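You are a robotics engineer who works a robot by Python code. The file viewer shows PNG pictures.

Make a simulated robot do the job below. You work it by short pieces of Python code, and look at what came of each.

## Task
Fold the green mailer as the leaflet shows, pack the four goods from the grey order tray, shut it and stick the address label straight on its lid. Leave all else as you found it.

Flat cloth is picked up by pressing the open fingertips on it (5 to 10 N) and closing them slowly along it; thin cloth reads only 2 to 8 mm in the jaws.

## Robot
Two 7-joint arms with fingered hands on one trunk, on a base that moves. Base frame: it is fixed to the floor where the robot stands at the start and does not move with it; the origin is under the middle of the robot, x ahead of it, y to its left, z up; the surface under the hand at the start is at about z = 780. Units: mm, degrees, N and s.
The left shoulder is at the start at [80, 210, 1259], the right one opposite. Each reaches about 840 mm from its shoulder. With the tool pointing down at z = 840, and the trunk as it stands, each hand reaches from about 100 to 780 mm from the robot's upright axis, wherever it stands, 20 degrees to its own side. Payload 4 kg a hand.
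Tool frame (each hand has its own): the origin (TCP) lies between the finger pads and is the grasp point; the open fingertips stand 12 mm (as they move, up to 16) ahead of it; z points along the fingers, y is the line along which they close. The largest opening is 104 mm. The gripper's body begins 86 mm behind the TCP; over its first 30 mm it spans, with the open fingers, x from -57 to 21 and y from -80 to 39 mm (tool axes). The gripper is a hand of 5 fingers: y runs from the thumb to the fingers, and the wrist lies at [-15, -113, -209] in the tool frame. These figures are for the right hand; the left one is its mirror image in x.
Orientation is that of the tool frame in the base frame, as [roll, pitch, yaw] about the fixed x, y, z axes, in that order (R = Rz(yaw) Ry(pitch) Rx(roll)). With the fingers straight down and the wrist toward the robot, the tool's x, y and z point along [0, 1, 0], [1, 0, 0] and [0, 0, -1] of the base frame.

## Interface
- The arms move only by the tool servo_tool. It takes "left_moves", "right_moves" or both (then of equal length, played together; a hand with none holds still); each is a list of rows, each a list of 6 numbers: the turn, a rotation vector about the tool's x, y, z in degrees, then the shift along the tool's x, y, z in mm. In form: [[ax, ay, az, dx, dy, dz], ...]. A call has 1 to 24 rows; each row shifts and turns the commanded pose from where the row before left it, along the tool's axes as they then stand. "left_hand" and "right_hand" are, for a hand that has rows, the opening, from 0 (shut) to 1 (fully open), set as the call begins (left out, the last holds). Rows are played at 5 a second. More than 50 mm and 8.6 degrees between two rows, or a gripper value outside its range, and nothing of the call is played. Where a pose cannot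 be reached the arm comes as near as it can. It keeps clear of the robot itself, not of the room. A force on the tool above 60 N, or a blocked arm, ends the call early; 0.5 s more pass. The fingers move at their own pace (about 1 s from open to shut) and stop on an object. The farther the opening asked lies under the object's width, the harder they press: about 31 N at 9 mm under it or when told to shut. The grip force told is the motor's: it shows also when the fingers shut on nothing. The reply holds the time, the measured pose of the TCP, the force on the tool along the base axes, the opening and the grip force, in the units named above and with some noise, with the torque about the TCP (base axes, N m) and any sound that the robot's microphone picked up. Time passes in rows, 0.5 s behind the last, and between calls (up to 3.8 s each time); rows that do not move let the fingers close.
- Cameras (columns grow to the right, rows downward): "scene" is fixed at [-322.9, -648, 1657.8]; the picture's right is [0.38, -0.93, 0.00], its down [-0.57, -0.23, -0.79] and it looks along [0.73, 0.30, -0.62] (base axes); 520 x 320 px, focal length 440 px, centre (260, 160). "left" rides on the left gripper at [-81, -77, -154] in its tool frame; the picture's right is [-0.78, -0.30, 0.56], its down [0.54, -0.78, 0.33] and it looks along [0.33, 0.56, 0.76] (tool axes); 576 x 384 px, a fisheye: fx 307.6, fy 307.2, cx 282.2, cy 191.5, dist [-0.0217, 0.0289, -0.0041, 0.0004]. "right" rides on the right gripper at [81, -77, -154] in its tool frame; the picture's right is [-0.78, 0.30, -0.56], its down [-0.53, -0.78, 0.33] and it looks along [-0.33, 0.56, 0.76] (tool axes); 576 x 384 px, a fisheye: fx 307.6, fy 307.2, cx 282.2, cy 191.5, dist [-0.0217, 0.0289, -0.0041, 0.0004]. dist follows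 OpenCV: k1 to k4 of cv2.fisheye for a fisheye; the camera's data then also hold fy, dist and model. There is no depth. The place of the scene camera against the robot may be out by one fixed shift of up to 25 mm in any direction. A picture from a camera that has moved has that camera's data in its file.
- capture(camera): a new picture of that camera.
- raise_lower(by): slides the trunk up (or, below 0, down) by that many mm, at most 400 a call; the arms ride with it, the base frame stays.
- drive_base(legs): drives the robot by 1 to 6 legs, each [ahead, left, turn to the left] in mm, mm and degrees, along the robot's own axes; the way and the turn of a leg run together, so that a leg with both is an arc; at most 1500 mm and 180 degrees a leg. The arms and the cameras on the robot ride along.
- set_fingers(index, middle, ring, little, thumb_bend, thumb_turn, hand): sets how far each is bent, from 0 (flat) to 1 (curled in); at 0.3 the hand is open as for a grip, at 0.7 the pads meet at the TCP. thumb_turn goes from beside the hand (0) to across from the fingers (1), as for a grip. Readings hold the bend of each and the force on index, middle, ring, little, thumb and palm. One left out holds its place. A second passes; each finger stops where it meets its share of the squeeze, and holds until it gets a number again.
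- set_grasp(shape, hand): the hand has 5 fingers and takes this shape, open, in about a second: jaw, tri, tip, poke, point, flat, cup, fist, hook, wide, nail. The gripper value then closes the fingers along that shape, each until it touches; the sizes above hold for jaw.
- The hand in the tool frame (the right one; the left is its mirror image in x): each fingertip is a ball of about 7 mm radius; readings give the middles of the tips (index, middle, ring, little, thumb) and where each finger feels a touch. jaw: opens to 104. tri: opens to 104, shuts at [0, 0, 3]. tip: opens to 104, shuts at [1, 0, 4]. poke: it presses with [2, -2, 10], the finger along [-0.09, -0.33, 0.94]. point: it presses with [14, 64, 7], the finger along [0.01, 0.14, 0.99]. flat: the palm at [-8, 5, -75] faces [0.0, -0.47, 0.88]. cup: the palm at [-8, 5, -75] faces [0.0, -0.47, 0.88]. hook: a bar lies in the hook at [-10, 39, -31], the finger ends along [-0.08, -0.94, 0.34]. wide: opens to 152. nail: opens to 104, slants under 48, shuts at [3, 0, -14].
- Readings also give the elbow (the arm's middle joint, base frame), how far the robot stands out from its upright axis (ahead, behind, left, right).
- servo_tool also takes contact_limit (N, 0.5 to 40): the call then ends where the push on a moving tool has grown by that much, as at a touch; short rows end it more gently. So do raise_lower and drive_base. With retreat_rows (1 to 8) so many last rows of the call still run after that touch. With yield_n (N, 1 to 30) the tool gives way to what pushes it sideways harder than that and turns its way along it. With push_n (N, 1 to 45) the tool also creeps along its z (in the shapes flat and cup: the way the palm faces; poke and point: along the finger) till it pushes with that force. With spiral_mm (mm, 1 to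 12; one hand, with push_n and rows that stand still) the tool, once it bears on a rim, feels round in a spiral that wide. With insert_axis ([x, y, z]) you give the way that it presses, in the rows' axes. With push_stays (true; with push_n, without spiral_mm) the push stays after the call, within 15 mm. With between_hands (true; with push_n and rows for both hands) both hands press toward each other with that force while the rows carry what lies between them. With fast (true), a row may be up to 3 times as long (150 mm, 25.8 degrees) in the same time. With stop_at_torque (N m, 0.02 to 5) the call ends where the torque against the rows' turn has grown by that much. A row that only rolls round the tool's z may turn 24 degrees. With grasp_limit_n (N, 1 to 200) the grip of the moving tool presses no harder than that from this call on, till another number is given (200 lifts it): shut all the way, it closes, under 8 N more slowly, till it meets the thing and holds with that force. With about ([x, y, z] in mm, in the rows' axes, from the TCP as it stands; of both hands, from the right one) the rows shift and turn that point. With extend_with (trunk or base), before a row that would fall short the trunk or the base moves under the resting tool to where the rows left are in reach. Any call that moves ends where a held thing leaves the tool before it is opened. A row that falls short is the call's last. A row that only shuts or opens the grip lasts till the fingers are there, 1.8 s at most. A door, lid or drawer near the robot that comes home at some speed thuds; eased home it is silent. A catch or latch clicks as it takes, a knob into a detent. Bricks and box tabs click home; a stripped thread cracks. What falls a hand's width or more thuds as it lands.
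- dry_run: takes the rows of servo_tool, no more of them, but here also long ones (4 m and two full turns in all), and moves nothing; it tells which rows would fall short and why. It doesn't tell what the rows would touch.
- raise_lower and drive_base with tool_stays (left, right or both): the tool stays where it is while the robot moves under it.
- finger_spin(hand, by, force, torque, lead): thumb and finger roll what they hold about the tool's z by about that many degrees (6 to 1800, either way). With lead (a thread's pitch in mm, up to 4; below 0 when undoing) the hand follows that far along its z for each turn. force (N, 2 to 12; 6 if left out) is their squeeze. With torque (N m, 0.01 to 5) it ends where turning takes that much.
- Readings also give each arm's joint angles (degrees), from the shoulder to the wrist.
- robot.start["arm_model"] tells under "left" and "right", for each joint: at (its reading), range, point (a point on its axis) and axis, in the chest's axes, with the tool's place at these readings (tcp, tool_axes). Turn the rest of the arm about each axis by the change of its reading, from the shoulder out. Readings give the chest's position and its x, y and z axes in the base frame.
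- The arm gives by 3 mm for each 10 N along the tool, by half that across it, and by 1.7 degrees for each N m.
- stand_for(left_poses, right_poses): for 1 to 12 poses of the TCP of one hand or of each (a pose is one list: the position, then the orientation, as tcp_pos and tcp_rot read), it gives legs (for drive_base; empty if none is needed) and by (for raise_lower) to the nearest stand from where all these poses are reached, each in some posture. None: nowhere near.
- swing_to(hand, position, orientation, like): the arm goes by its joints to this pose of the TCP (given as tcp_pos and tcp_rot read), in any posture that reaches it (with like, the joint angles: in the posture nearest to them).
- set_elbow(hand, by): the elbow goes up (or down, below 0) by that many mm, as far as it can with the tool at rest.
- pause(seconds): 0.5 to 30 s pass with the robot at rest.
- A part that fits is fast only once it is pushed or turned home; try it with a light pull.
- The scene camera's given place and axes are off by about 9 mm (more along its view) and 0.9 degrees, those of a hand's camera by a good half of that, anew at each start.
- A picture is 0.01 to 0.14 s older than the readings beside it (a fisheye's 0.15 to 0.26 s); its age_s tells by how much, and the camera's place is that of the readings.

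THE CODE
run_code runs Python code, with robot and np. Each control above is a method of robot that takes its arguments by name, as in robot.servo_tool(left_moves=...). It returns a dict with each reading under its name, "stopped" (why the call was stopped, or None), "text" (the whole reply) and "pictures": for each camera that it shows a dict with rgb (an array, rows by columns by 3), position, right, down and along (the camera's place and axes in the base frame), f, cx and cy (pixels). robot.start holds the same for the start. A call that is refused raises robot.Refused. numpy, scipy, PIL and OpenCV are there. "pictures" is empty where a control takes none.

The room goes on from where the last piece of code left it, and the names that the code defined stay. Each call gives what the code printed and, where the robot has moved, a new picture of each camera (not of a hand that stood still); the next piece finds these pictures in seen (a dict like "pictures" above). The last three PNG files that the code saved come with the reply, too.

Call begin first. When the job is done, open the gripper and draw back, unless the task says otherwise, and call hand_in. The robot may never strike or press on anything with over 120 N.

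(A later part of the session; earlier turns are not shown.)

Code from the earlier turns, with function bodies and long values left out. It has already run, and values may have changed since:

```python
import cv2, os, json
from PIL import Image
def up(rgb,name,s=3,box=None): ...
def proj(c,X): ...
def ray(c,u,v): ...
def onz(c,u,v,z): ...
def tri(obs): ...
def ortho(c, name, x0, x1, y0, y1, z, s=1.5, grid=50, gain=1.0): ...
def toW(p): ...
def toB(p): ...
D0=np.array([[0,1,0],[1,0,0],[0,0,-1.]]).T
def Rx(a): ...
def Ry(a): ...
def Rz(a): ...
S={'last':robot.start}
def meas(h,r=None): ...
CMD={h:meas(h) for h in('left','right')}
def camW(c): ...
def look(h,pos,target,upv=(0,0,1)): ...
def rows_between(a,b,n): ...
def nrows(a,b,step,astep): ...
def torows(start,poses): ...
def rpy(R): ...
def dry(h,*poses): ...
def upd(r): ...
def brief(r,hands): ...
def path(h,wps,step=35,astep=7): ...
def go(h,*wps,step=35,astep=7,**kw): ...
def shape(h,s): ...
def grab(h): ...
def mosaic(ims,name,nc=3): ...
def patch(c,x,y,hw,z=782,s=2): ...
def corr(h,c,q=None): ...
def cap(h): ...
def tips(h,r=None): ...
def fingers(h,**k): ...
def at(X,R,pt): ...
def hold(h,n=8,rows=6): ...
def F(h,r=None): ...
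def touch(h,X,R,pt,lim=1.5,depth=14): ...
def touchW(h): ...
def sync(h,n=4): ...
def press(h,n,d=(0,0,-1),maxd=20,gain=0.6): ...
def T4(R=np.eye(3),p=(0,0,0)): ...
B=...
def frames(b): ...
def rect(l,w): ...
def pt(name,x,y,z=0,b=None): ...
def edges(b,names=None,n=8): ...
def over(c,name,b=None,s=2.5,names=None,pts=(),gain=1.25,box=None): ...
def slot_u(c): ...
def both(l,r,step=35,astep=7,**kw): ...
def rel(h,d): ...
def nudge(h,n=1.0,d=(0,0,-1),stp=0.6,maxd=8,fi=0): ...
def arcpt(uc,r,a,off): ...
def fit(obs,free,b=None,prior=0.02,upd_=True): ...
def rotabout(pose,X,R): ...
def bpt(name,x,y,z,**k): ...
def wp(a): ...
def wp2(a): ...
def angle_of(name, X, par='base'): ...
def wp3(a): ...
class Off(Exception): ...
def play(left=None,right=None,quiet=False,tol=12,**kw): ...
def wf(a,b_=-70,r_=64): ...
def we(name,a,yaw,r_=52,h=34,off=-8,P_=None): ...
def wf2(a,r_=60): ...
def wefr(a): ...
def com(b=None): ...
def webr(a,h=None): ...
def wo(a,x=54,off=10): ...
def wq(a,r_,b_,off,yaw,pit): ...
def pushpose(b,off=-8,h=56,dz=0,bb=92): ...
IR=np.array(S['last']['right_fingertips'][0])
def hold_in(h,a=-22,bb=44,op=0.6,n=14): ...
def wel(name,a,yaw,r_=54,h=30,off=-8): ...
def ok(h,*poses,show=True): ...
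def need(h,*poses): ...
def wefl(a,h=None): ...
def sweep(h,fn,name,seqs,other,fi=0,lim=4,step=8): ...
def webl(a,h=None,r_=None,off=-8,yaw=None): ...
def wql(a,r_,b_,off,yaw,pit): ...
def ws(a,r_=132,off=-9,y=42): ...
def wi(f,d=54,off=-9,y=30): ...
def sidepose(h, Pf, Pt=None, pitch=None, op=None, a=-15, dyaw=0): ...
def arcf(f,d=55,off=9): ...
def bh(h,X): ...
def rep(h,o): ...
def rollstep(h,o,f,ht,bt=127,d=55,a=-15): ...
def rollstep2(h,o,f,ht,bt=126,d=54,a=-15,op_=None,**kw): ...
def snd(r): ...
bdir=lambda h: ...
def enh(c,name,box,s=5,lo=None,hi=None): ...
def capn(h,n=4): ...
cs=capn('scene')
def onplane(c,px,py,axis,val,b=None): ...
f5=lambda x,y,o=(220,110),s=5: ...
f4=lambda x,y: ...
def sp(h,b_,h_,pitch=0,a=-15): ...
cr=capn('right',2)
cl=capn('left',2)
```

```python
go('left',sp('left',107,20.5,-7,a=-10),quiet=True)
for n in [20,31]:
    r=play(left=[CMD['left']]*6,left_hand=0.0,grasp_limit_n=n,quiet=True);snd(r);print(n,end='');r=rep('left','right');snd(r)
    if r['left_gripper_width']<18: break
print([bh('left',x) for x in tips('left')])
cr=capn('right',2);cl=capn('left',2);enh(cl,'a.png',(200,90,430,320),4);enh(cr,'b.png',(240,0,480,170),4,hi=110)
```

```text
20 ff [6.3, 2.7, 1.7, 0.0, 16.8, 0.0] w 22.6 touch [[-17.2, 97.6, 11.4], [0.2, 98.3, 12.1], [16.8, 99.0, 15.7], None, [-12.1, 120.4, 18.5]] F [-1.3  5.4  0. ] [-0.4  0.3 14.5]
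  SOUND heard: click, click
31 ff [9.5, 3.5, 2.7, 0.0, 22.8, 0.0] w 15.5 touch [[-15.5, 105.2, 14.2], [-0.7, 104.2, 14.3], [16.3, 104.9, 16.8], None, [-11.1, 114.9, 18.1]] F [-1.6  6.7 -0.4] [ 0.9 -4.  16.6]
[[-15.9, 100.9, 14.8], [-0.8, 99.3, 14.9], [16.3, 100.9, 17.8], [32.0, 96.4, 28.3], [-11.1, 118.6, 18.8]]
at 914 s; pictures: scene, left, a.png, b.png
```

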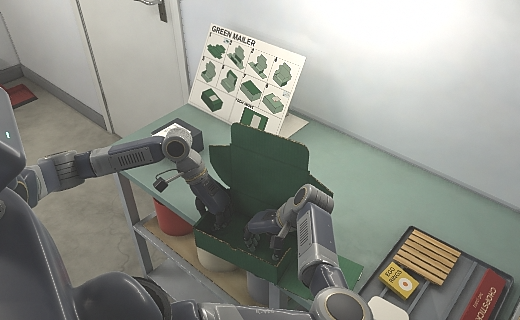

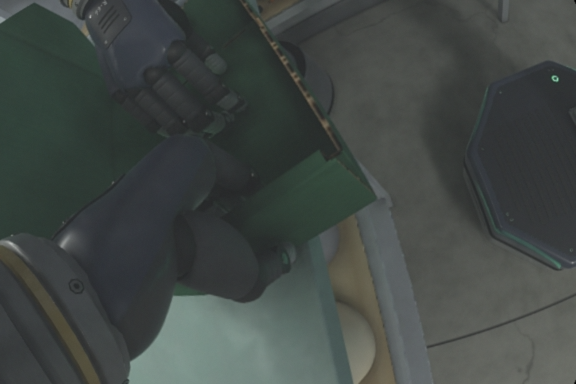

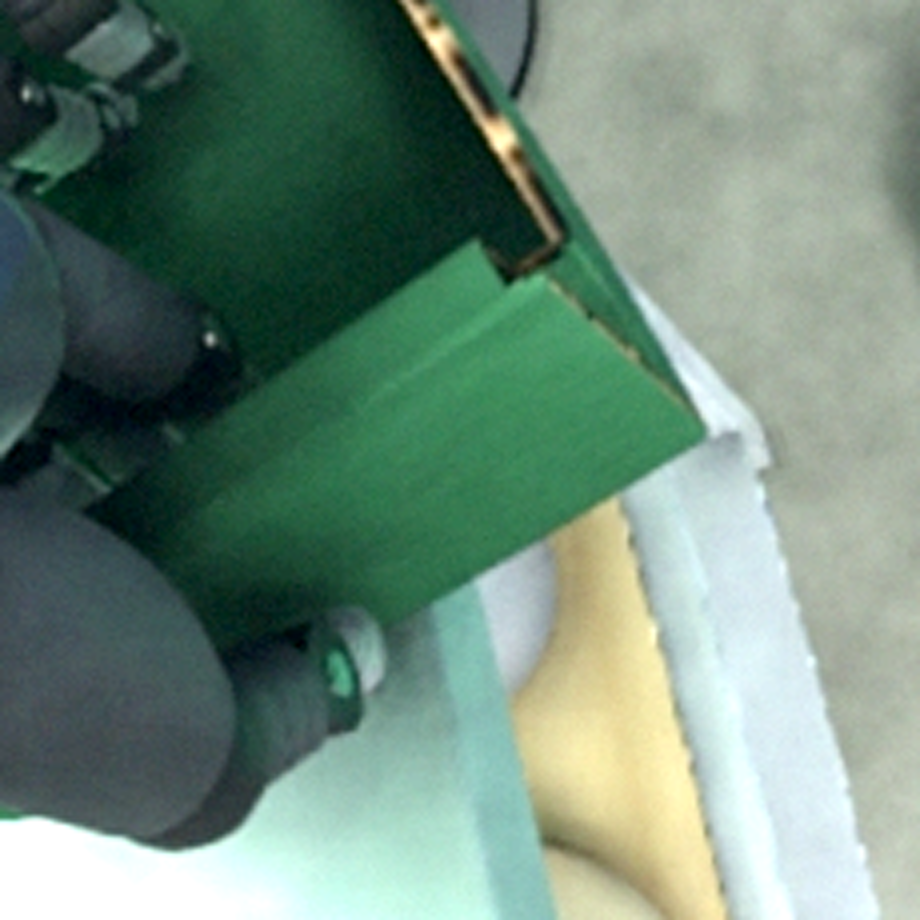

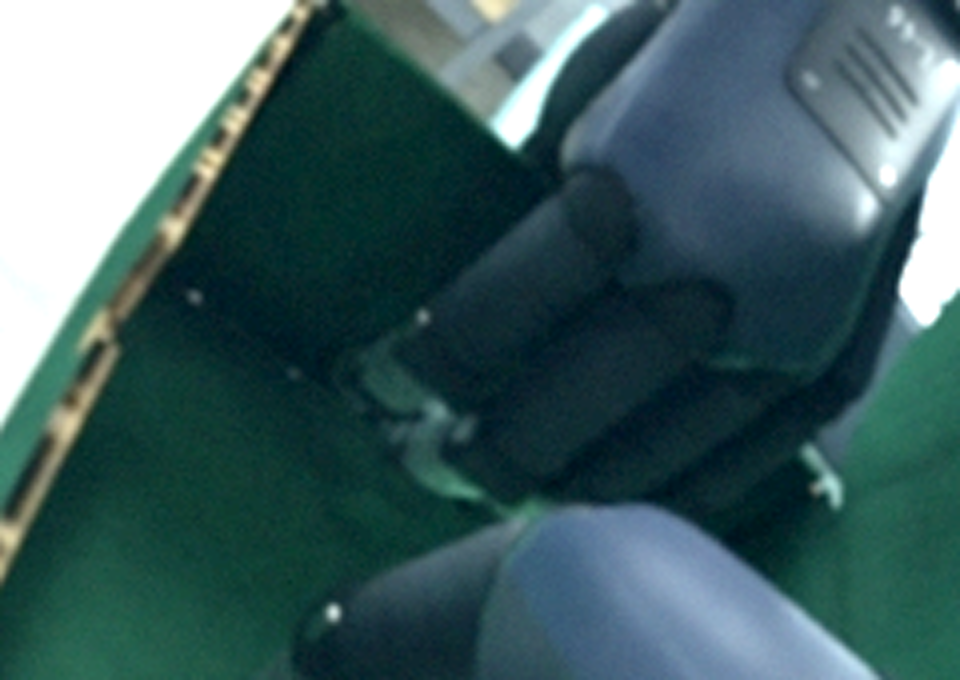

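```python
r=play(left=[CMD['left']]*3,left_hand=0.4,quiet=True);snd(r)
r=go('left',sp('left',110,60,0,a=-10),sp('left',112,135,0,a=-10),step=15,quiet=True);snd(r)
B['il']=180;B['sl']=90
rep('left','right')
cr=capn('right',2);cl=capn('left',2);over(cl,'a.png',s=2,gain=1.6);over(cr,'b.png',s=2,gain=1.8)
```

```text
SOUND heard: click, click, click, click, click, click, click, click
 ff [0.1, 0.0, 0.0, 0.1, 0.1, 0.1] w 42.2 touch [] F [-1.4 -0.6 -0.2] [ 0.7 -2.1 17.3]
at 919 s; pictures: scene, left, a.png, b.png
```

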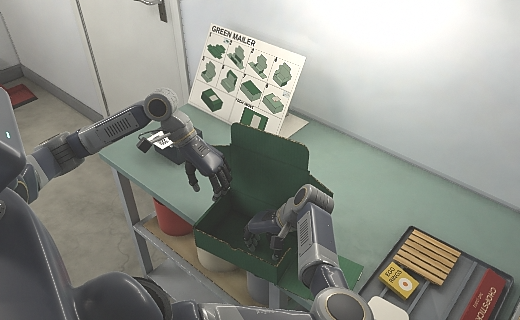

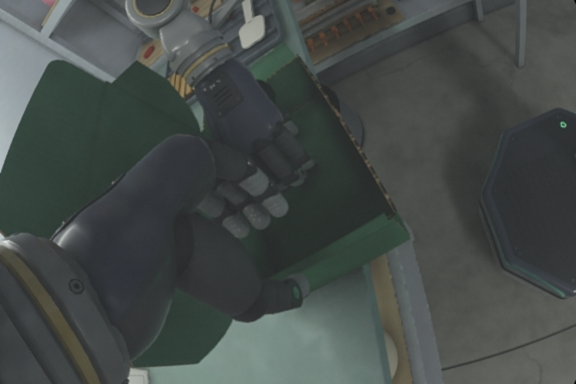

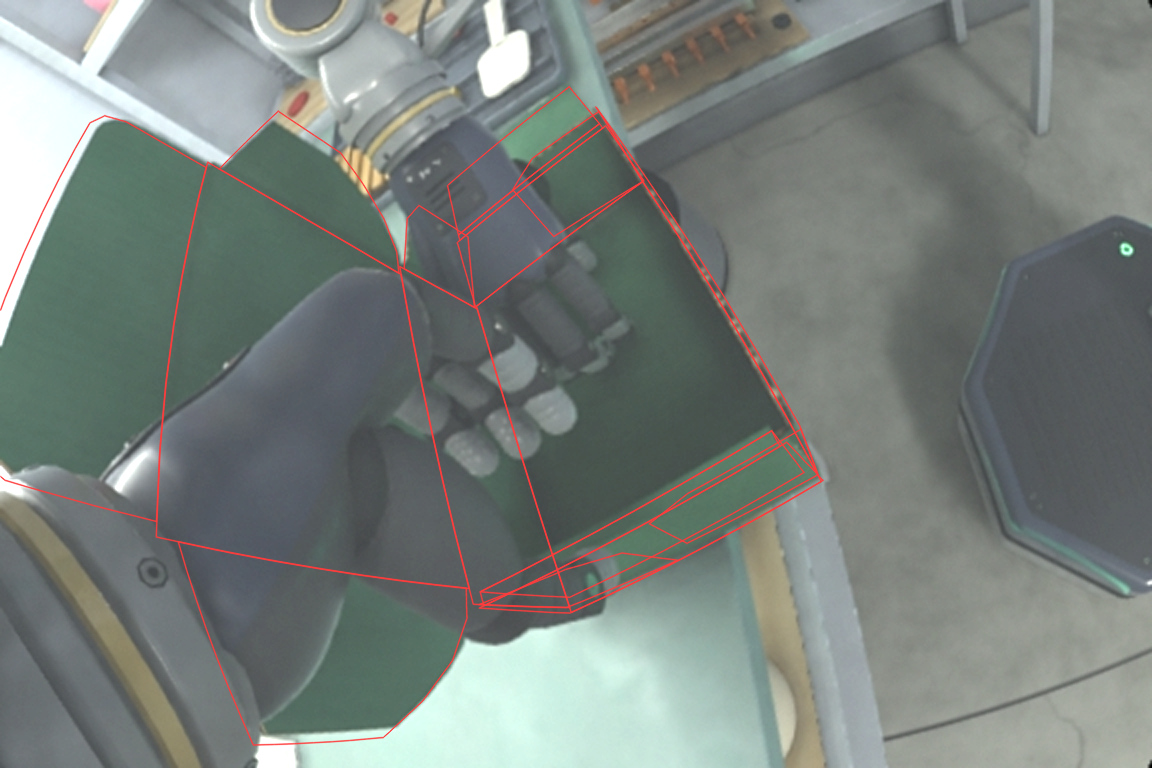

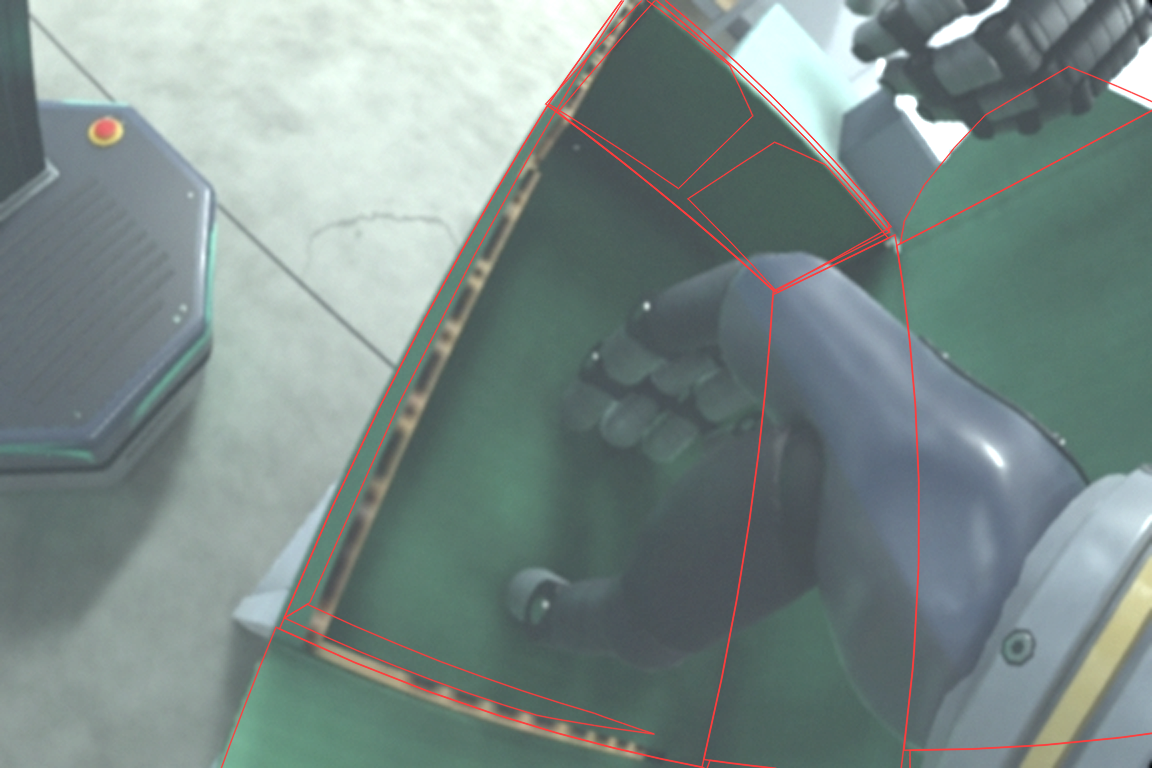

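```python
r=upd(robot.pause(seconds=2));snd(r)
cr=capn('right',6);cl=capn('left',4);cs=capn('scene',4)
enh(cr,'a.png',(250,0,480,170),4,hi=100);enh(cl,'b.png',(240,150,430,320),5,hi=120);enh(cs,'c.png',(180,170,300,290),7,hi=130)
```

```text
at 921 s; pictures: scene, a.png, b.png, c.png
```

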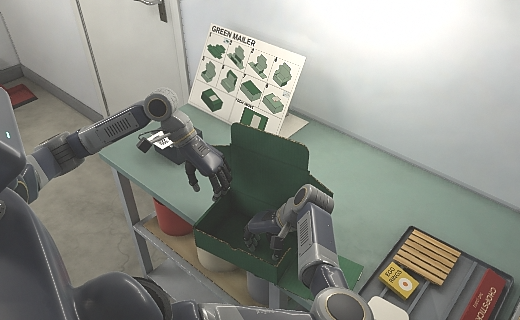

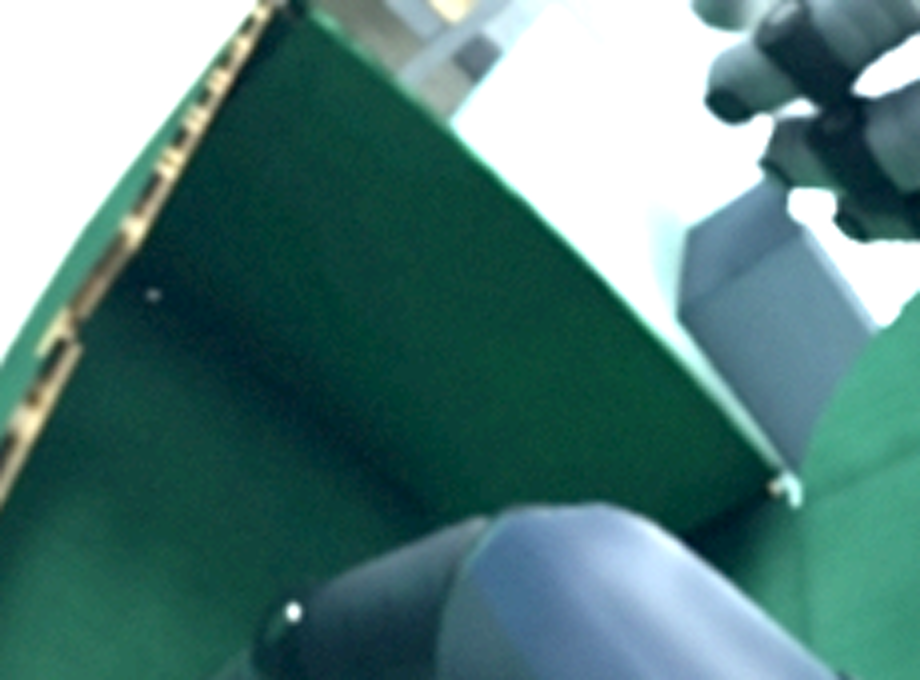

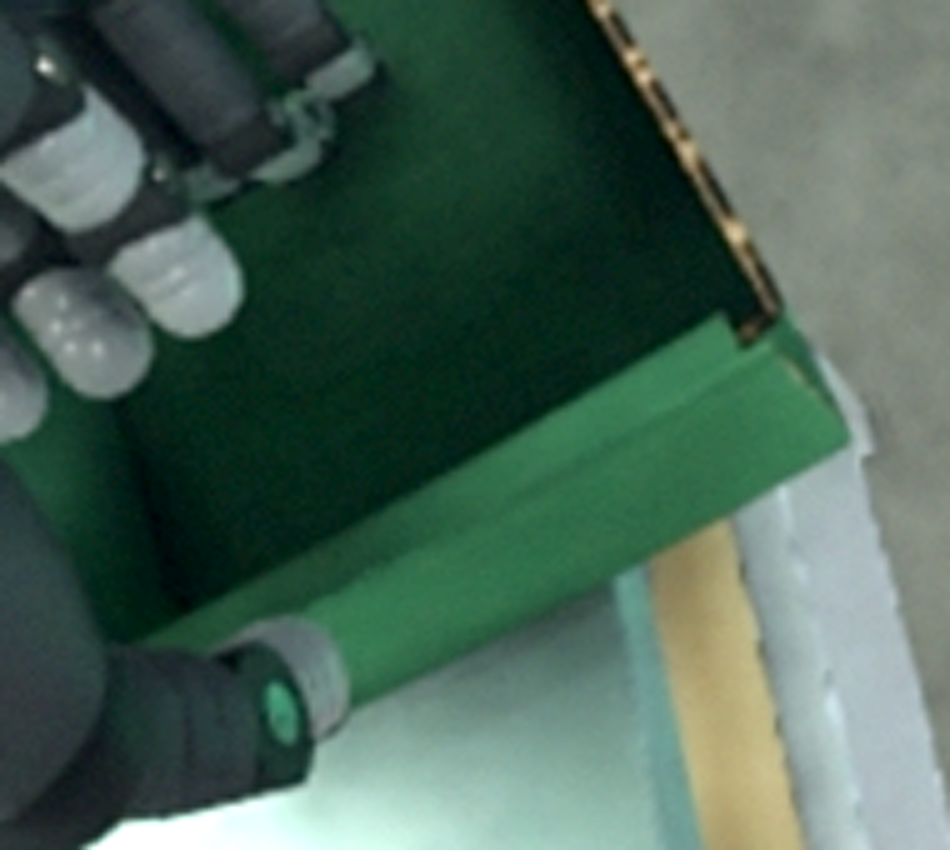

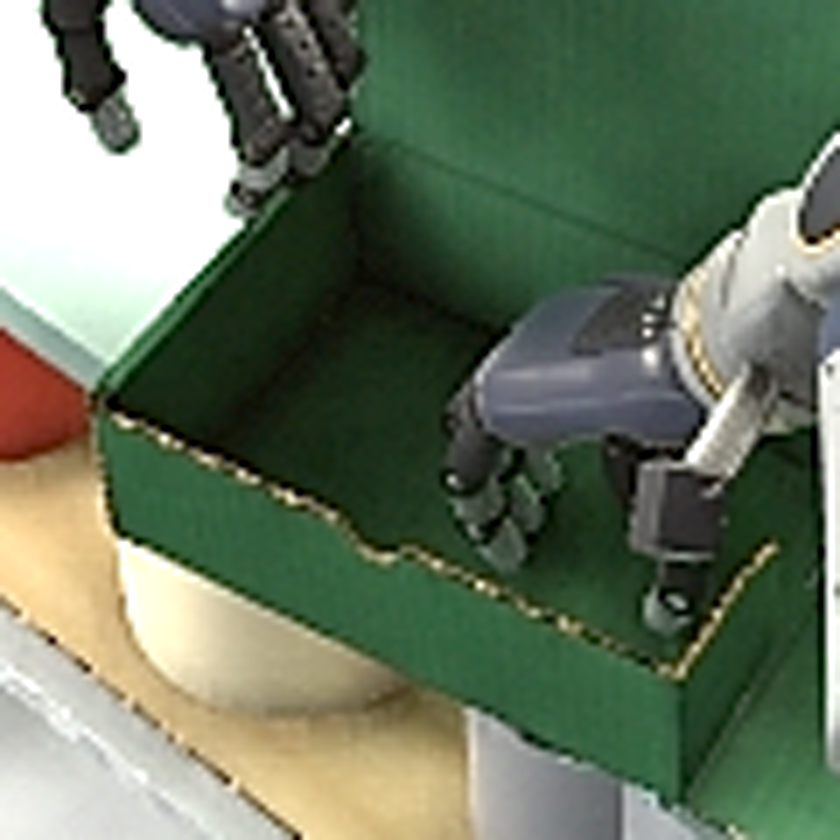

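```python
g=lambda x,y,s=2:((x+.5)/s-.5,(y+.5)/s-.5)
obs=[(cl,'base',-77,118.7,*f5(848,438,(240,150),5)),(cl,'front',76,-115,*f5(778,312,(240,150),5)),
(cr,'front',76,114.5,*g(318,645)),(cl,'lid',149,-106.5,*g(215,166)),(cl,'wr',65,119,*g(277,122)),(cl,'wl',65,-66,*g(400,729)),
(cr,'back',76,114.5,*f5(790,490,(250,0),4)),(cr,'efr',50,-69,*g(642,755)),(cl,'ir',71,71,*g(570,92)),(cl,'front',76,114.5,*g(596,112))]
b=fit(obs[:8]+obs[9:],['u','v','yaw','front','back','lid','wl','wr','efr'],upd_=False)
over(cl,'a.png',b=b,s=2,gain=1.6);over(cr,'b.png',b=b,s=2,gain=1.8)
```

```text
{'u': 431.3, 'v': -209.1, 'yaw': 12.6, 'front': 81.2, 'back': 83.1, 'lid': 10.3, 'wl': 5.9, 'wr': 16.8, 'efr': 86.6} res [ -1.   1.   4.  -5.   2.  -0.  -4.  -2.  -1.  -2.   0.   0.   3.   0. -17.  -0.  -4.  -2.]
at 921 s; pictures: a.png, b.png
```

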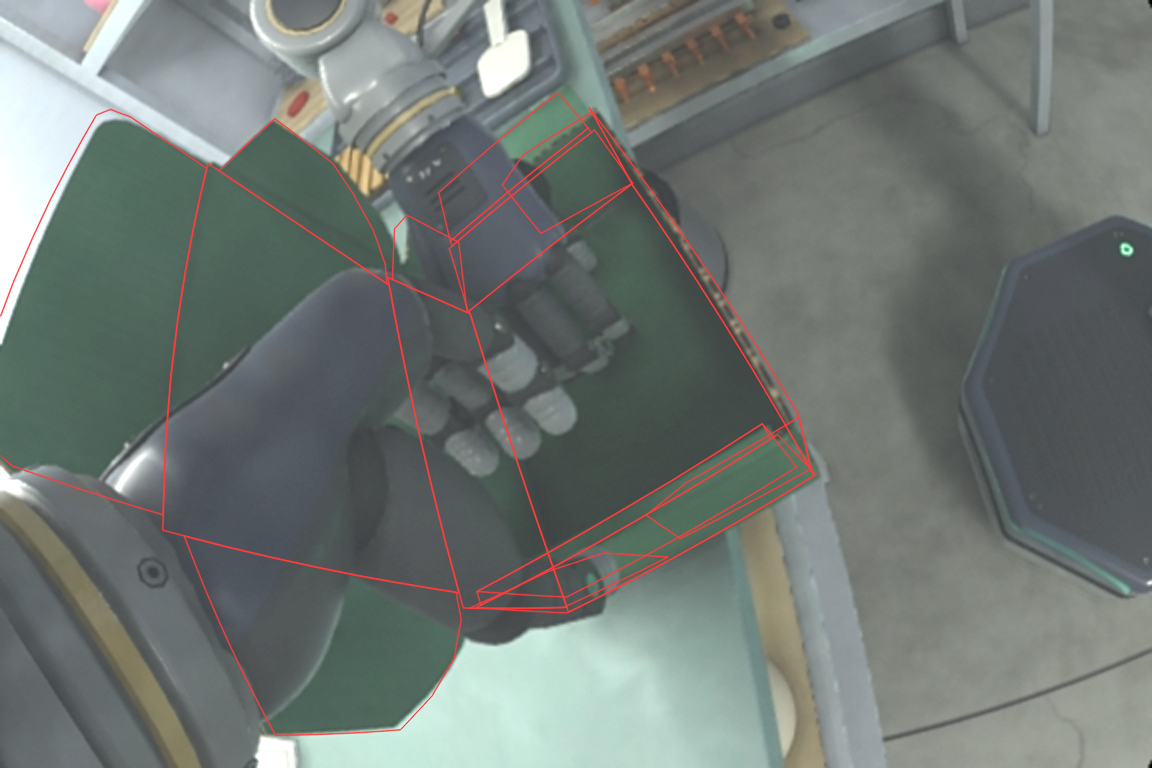

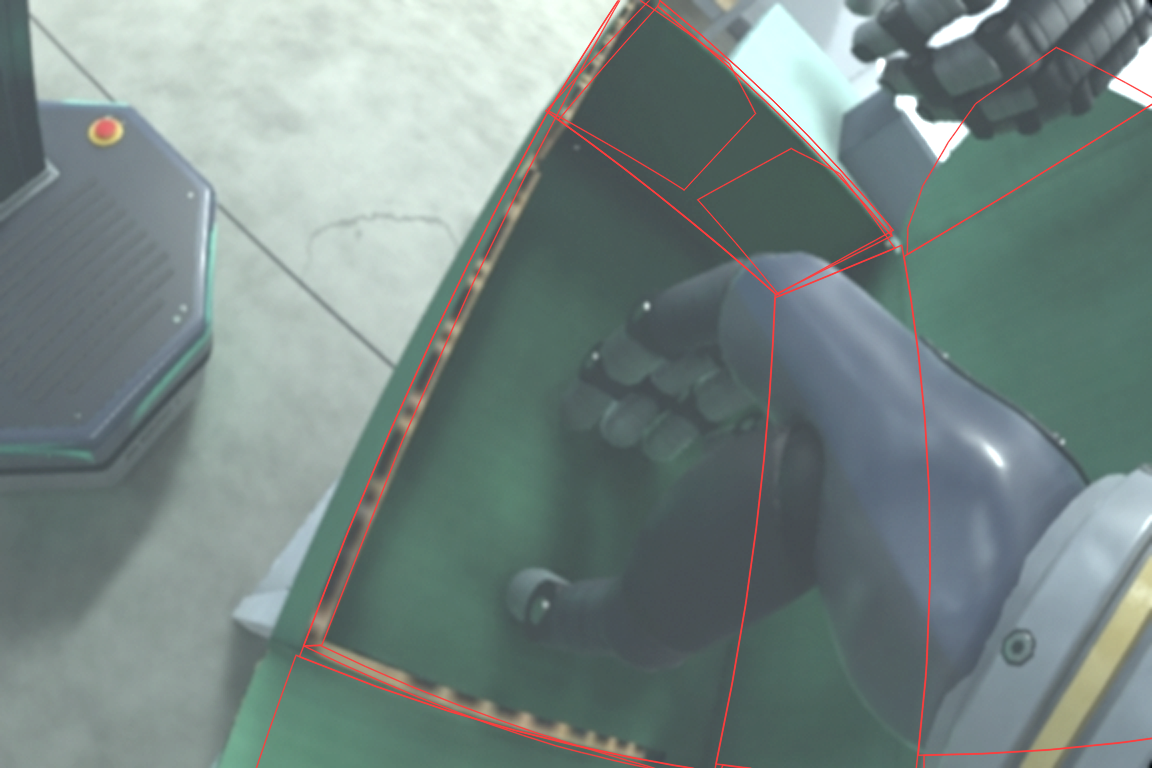

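```python
obs2=obs[:7]+obs[8:]+[(cr,'base',-77,-117.5,*g(268,650)),(cr,'sr',35,77,*g(222,760))][:1]
obs2[7]=(cl,'ir',71,-71,*g(570,92))
b=fit(obs2,['u','v','yaw','front','back','lid','wl','wr'],upd_=False)
over(cl,'a.png',b=b,s=2,gain=1.6);over(cr,'b.png',b=b,s=2,gain=1.8)
```

```text
{'u': 426.8, 'v': -211.4, 'yaw': 11.8, 'front': 85.9, 'back': 82.7, 'lid': 8.7, 'wl': 6.5, 'wr': 13.0} res [ 2. -1.  0. -3.  0. -1. -3. -4. -2. -3. -1. -3.  2.  0. -2. -3. -4. -3.  2. -3.]
at 921 s; pictures: a.png, b.png
```

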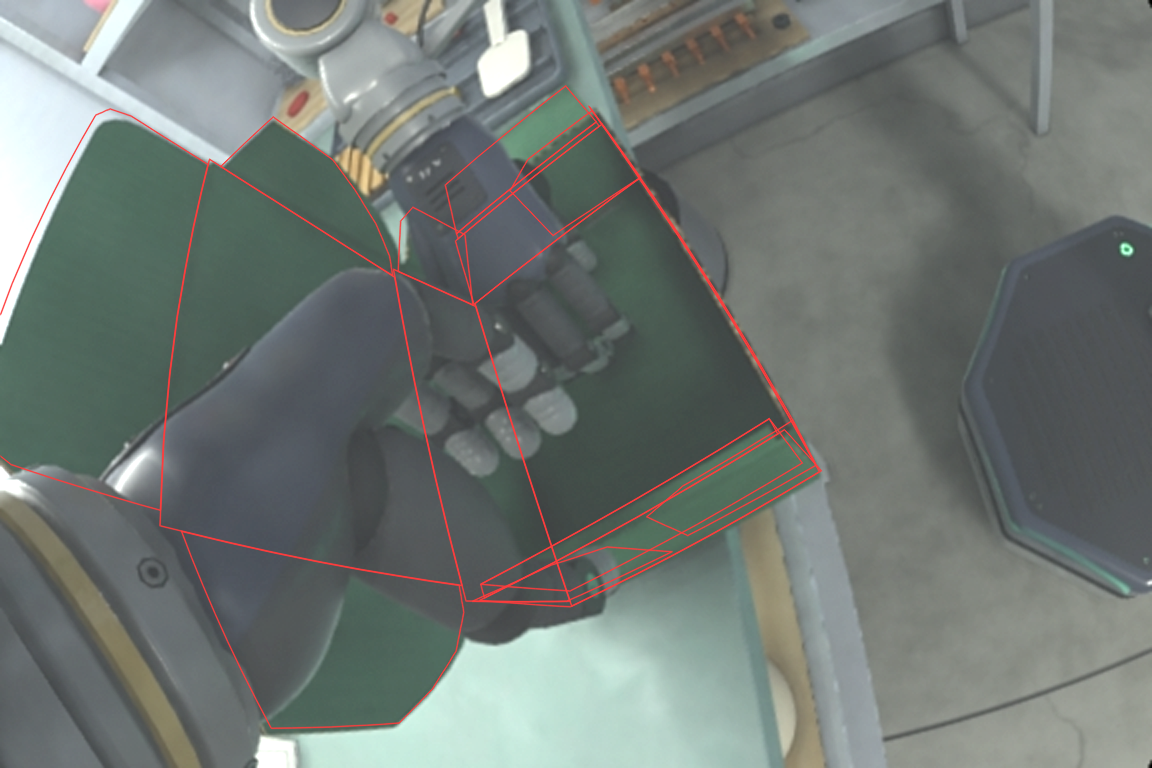

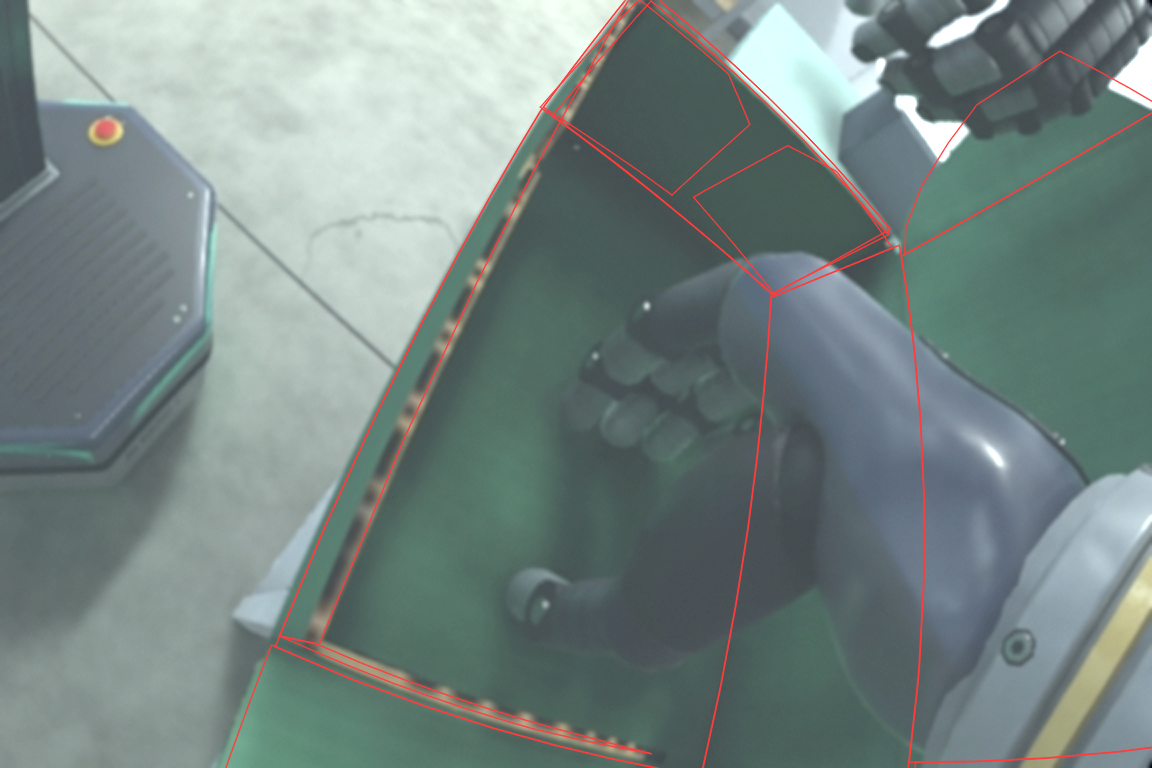

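```python
B.update(u=426.8,v=-210.5,yaw=11.8,front=86,back=85,lid=5,wl=0,wr=16,sl=90,il=180)
print(sync('left',2))
go('left',sp('left',114.5,100,0,a=-10),quiet=True)
go('left',sp('left',114.5,32,0,a=-10),step=12,quiet=True,contact_limit=4)
r=play(left=[CMD['left']]*5,left_hand=0.0,grasp_limit_n=14,quiet=True);snd(r);rep('left','right')
CMD['right']=meas('right')
r=go('right',rel('right',[0,0,25]),rel('right',[0,0,130]),step=20,quiet=True);snd(r)
rep('left','right');print(sync('right',2))
Tg=np.linalg.inv(T4(CMD['left'][1],CMD['left'][0]))@frames(B)['base']
def handfor(**k):
    b=dict(B);b.update(k);T=frames(b)['base']@np.linalg.inv(Tg);return (T[:3,3],T[:3,:3])
ok('left',handfor(u=440,v=-140,yaw=0),handfor(u=430,v=-70,yaw=-13))
print(com(dict(B,u=430,v=-70,yaw=-13)))
```

```text
[-2.   0.4 -2.6]
 ff [8.9, 2.4, 1.1, 2.0, 11.4, 0.0] w 5.8 touch [[-15.9, 108.9, 31.4], [1.4, 107.7, 33.1], [18.0, 108.4, 35.9], [33.8, 107.7, 47.5], [-8.4, 117.3, 34.3]] F [ 0.7 -2.1 -0.4] [ 0.8 -2.3 16.5]
 ff [9.9, 1.8, 0.6, 1.0, 12.9, 0.0] w 5.7 touch [[-16.2, 110.0, 29.9], [1.6, 110.1, 31.3], [16.6, 110.7, 34.8], [34.4, 110.8, 46.1], [-11.0, 120.4, 31.6]] F [-1.   0.1  1.8] [ 0.4  0.3 -0.5]
[-1.  -0.9 -5.7]
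every row is in reach
[452.7 -85.6 850.8]
at 934 s; pictures: scene, right, left
```

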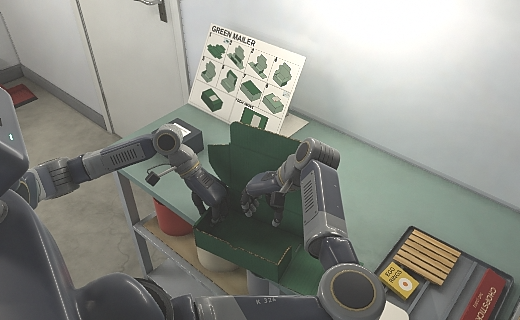

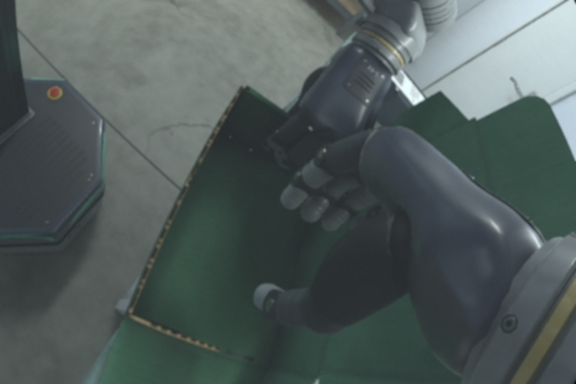

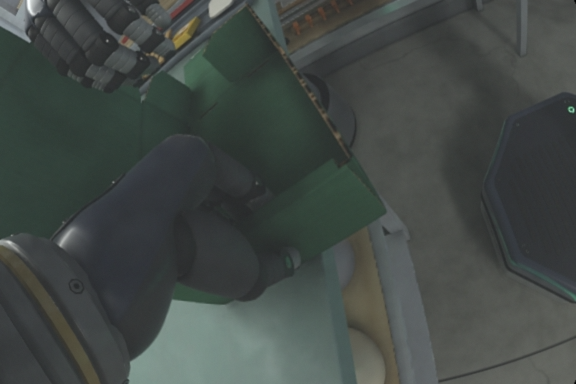

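```python
pr=(CMD['right'][0]+[-130,-40,30],Rz(70)@D0)
need('right',pr);go('right',pr,quiet=True)
def lifted(p,dz): return (p[0]+[0,0,dz],p[1])
r=go('left',rel('left',[0,0,3]),lifted(handfor(u=440,v=-140,yaw=0),3),lifted(handfor(u=430,v=-70,yaw=-13),3),handfor(u=430,v=-70,yaw=-13),step=12,astep=3,quiet=True);snd(r)
B.update(u=430,v=-70,yaw=-13);rep('left','right')
cr=capn('right',2);cl=capn('left',2);over(cl,'a.png',s=2,gain=1.6);over(cr,'b.png',s=2,gain=1.5)
```

```text
every row is in reach
 ff [9.9, 1.6, 0.5, 1.5, 13.0, 0.1] w 4.6 touch [[-13.2, 109.8, 32.0], [2.0, 109.6, 31.3], [18.9, 111.3, 35.9], [34.4, 111.8, 47.8], [-7.3, 119.4, 33.1]] F [-0.6 -0.7  1.7] [-0.3 -1.   0.6]
at 940 s; pictures: scene, right, left, a.png, b.png
```

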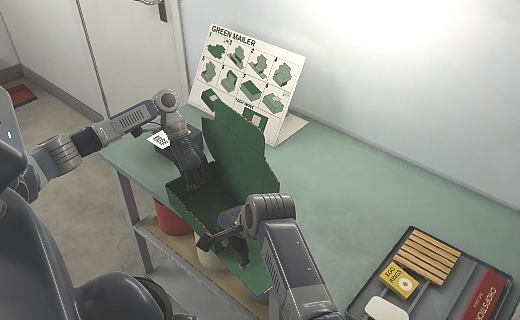

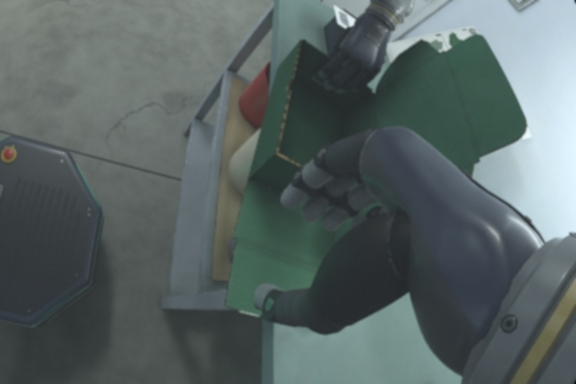

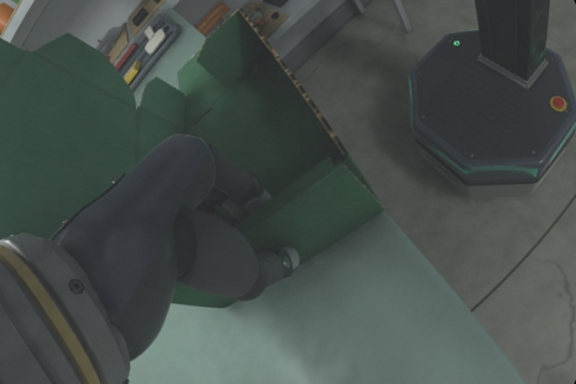

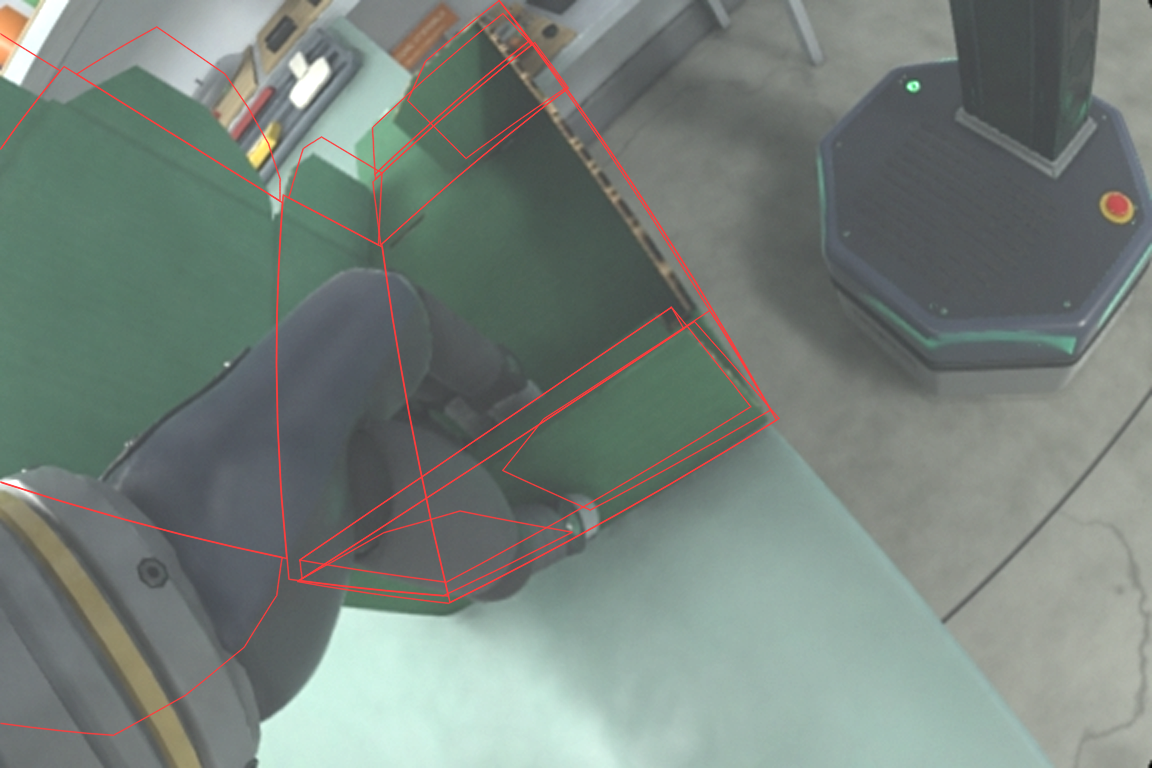

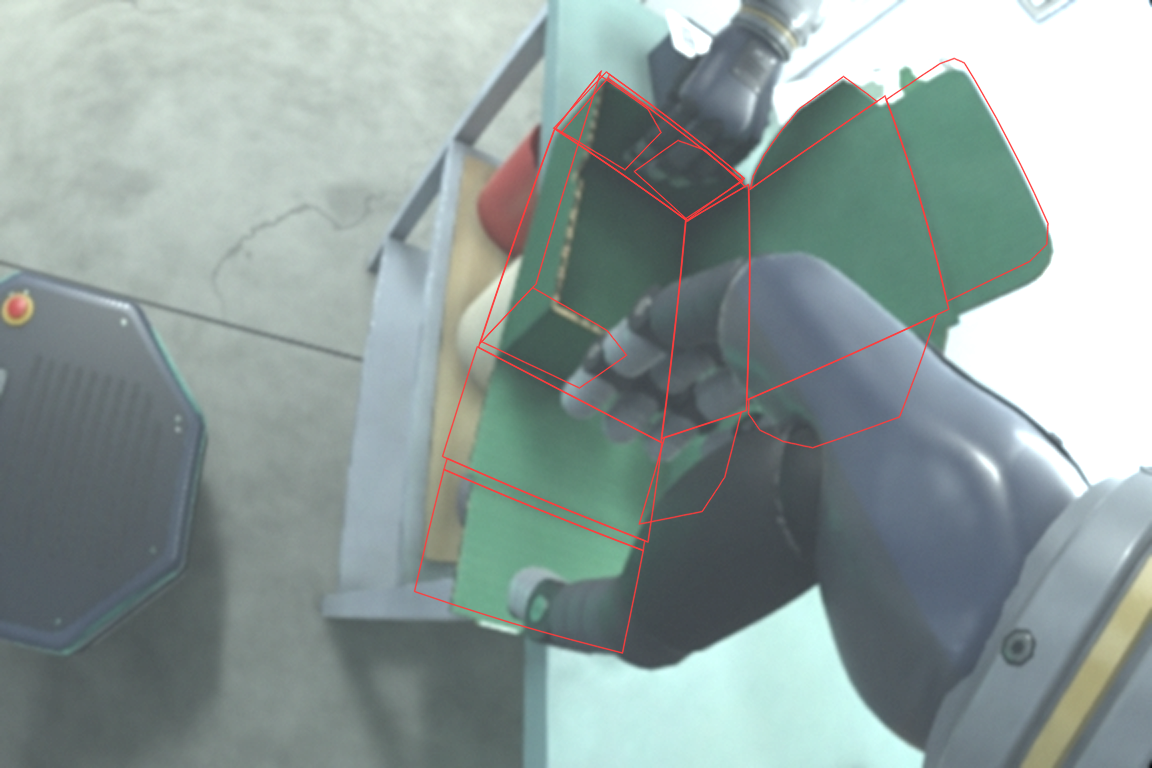

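```python
obs=[(cr,'base',-77,-117.5,*g(498,363)),(cr,'front',76,114.5,*g(557,308)),(cr,'front',76,-114.5,*g(603,83)),(cr,'ir',71,-71,*g(451,610)),(cr,'lid',149,106.5,*g(880,106)),(cr,'wl',65,-119,*g(845,80)),
(cl,'base',-77,118.7,*g(765,424)),(cl,'front',76,114.5,*g(480,22)),(cl,'lid',149,-106.5,*g(60,103)),(cl,'wr',65,119,*g(136,66)),(cl,'ebr',72,57,*g(312,154)),(cl,'back',76,-114.5,*g(274,218))]
b=fit(obs,['u','v','yaw','front','back','lid','wl','wr','ebr'],upd_=False)
b=fit(obs,['u','v','yaw','roll','z','front','back','lid','wl','wr','ebr'],upd_=False)
over(cl,'a.png',b=b,s=2,gain=1.6);over(cr,'b.png',b=b,s=2,gain=1.5)
```

```text
{'u': 440.3, 'v': -71.9, 'yaw': -10.3, 'front': 85.3, 'back': 84.7, 'lid': 3.4, 'wl': 0.5, 'wr': 11.1, 'ebr': 15.9} res [-0. -1.  0. -3.  1. -4.  0. -1.  6. -2.  1. -1. -1. -1. -4. -5. -8. -1. -3. -1. -2. -1. -4. -1.]
{'u': 441.0, 'v': -72.7, 'yaw': -10.3, 'roll': -0.2, 'z': 776.7, 'front': 86.6, 'back': 86.6, 'lid': 1.9, 'wl': -2.3, 'wr': 10.3, 'ebr': 14.4} res [-2.  1. -0.  0. -0. -0. -0.  0.  2. -2. -2.  1.  0.  1. -4. -1. -4. -0.  0.  0.  1.  1.  0.  0.]
at 940 s; pictures: a.png, b.png
```

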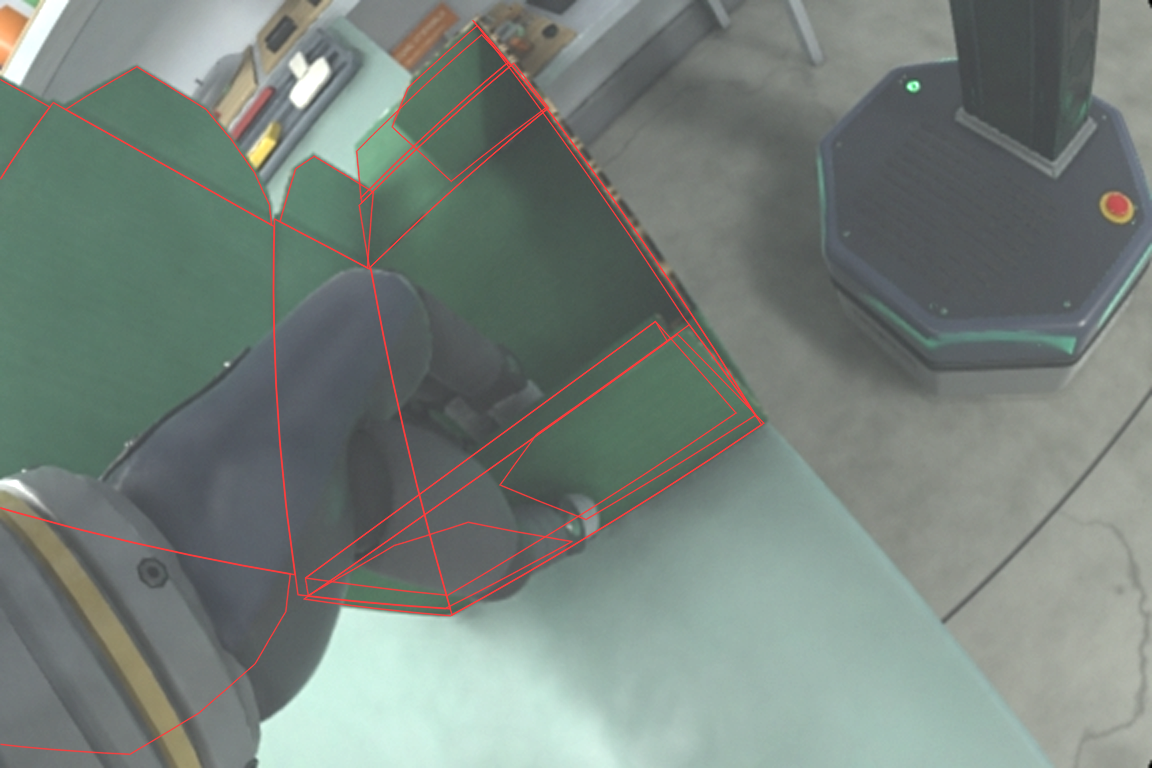

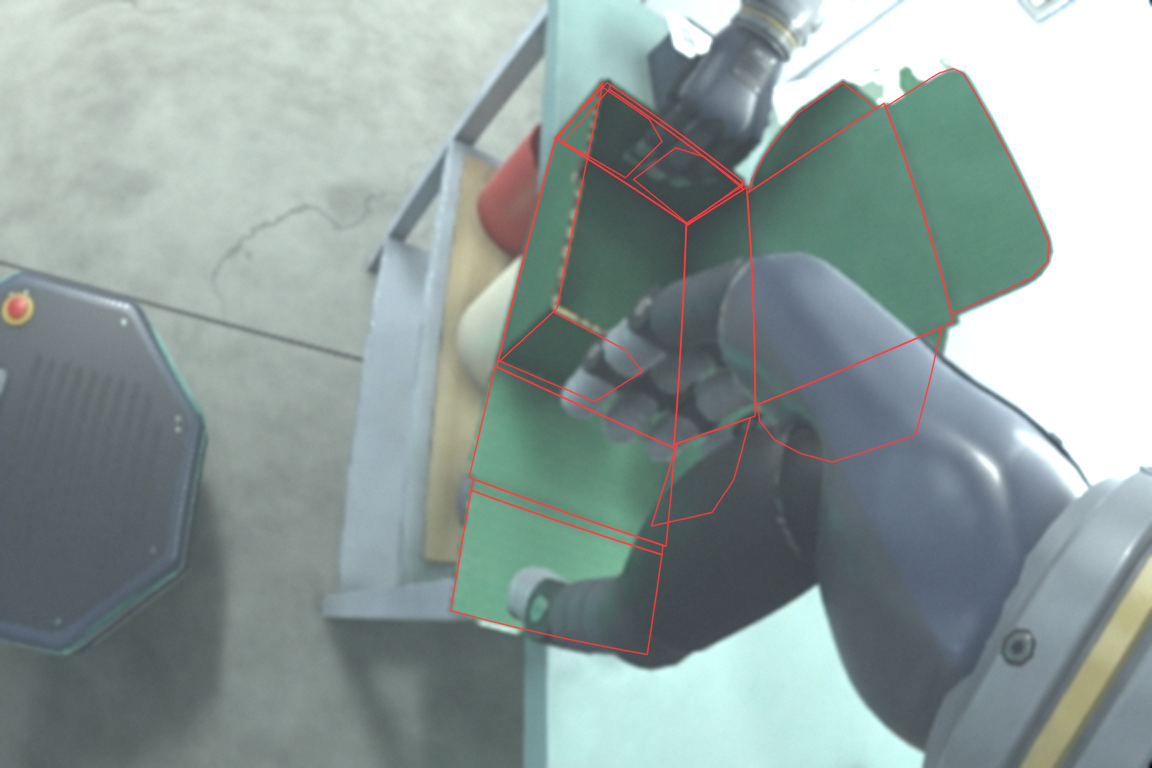

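```python
B.update(u=440.5,v=-72,yaw=-10.3,front=86,back=86,lid=2.5,wl=-1,wr=11,ebr=15)
Tg=np.linalg.inv(T4(CMD['left'][1],CMD['left'][0]))@frames(B)['base']
go('left',handfor(u=430,v=-72,yaw=-13),step=6,astep=2,quiet=True)
B.update(u=430,v=-72,yaw=-13)
r=play(left=[CMD['left']]*3,left_hand=0.4,quiet=True);snd(r)
go('left',rel('left',[0,0,95]),step=20,quiet=True)
hold_in('left',a=-20,bb=44,op=0.55,n=16)
def webr2(a,h=None,r_=None,off=-8,yaw=None):
    return at(bpt('ebr',np.interp(a,[40,100],[63,57]) if r_ is None else r_,(np.interp(a,[35,85,128],[15,34,36]) if h is None else h),off,ebr=a),Rz(B['yaw']+(np.interp(a,[0,60,130],[100,88,66]) if yaw is None else yaw))@Ry(np.interp(a,[40,100],[0,-8]))@D0,IR)
def wsr(a,r_=132,off=-9,y=-42): return at(bpt('sr',r_,y,off,sr=a),Rz(B['yaw']+np.interp(a,[20,80],[72,88]))@Ry(np.interp(a,[20,90],[-15,0]))@D0,IR)
def wwr(a,x=50,y=92,off=8): return at(bpt('wr',x,y,off,wr=a),Rz(B['yaw']+35)@D0,IR)
ok('right',wwr(40),wwr(-18))
ok('right',webr2(-15),*[webr2(a) for a in (0,30,60,90,126)])
ok('right',wsr(-10),*[wsr(a) for a in (0,30,60,90)])
cr=capn('right',2);cl=capn('left',2);over(cl,'a.png',s=2,gain=1.6);over(cr,'b.png',s=2,gain=1.5)
```

```text
t=953 stop=stopped in row 7 (left hand): the force on the tool changed by as much as was asked; the commanded pose now lies on the row's line, as far along as the tool got
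  left: p=[419.2 -23.7 795. ] err=[-1.2  0.9  8. ] F=[0.3 0.4 0.7] w=57.3 ff=[0.0, 0.1, 0.0, 0.0, 0.0, 0.0]
  > left joints allow a turn about the tool's z of: [100.0, -150.0]
  > stopped in row 7 (left hand): the force on the tool changed by as much as was asked; the commanded pose now lies on the row's line, as far along as the tool got
t=955 stop=None
  left: p=[419.2 -24.  794.6] err=[ 0.  -0.3 -0.4] F=[ 0.3  2.1 15.5] w=56.8 ff=[4.8, 5.7, 0.0, 0.0, 5.0, 0.0]
  > left joints allow a turn about the tool's z of: [100.0, -150.0]
[[402.6, -59.1, 783.1], [420.7, -60.4, 782.4], None, None, [424.8, 16.6, 783.0]]
every row is in reach
every row is in reach
every row is in reach
at 955 s; pictures: scene, left, a.png, b.png
```

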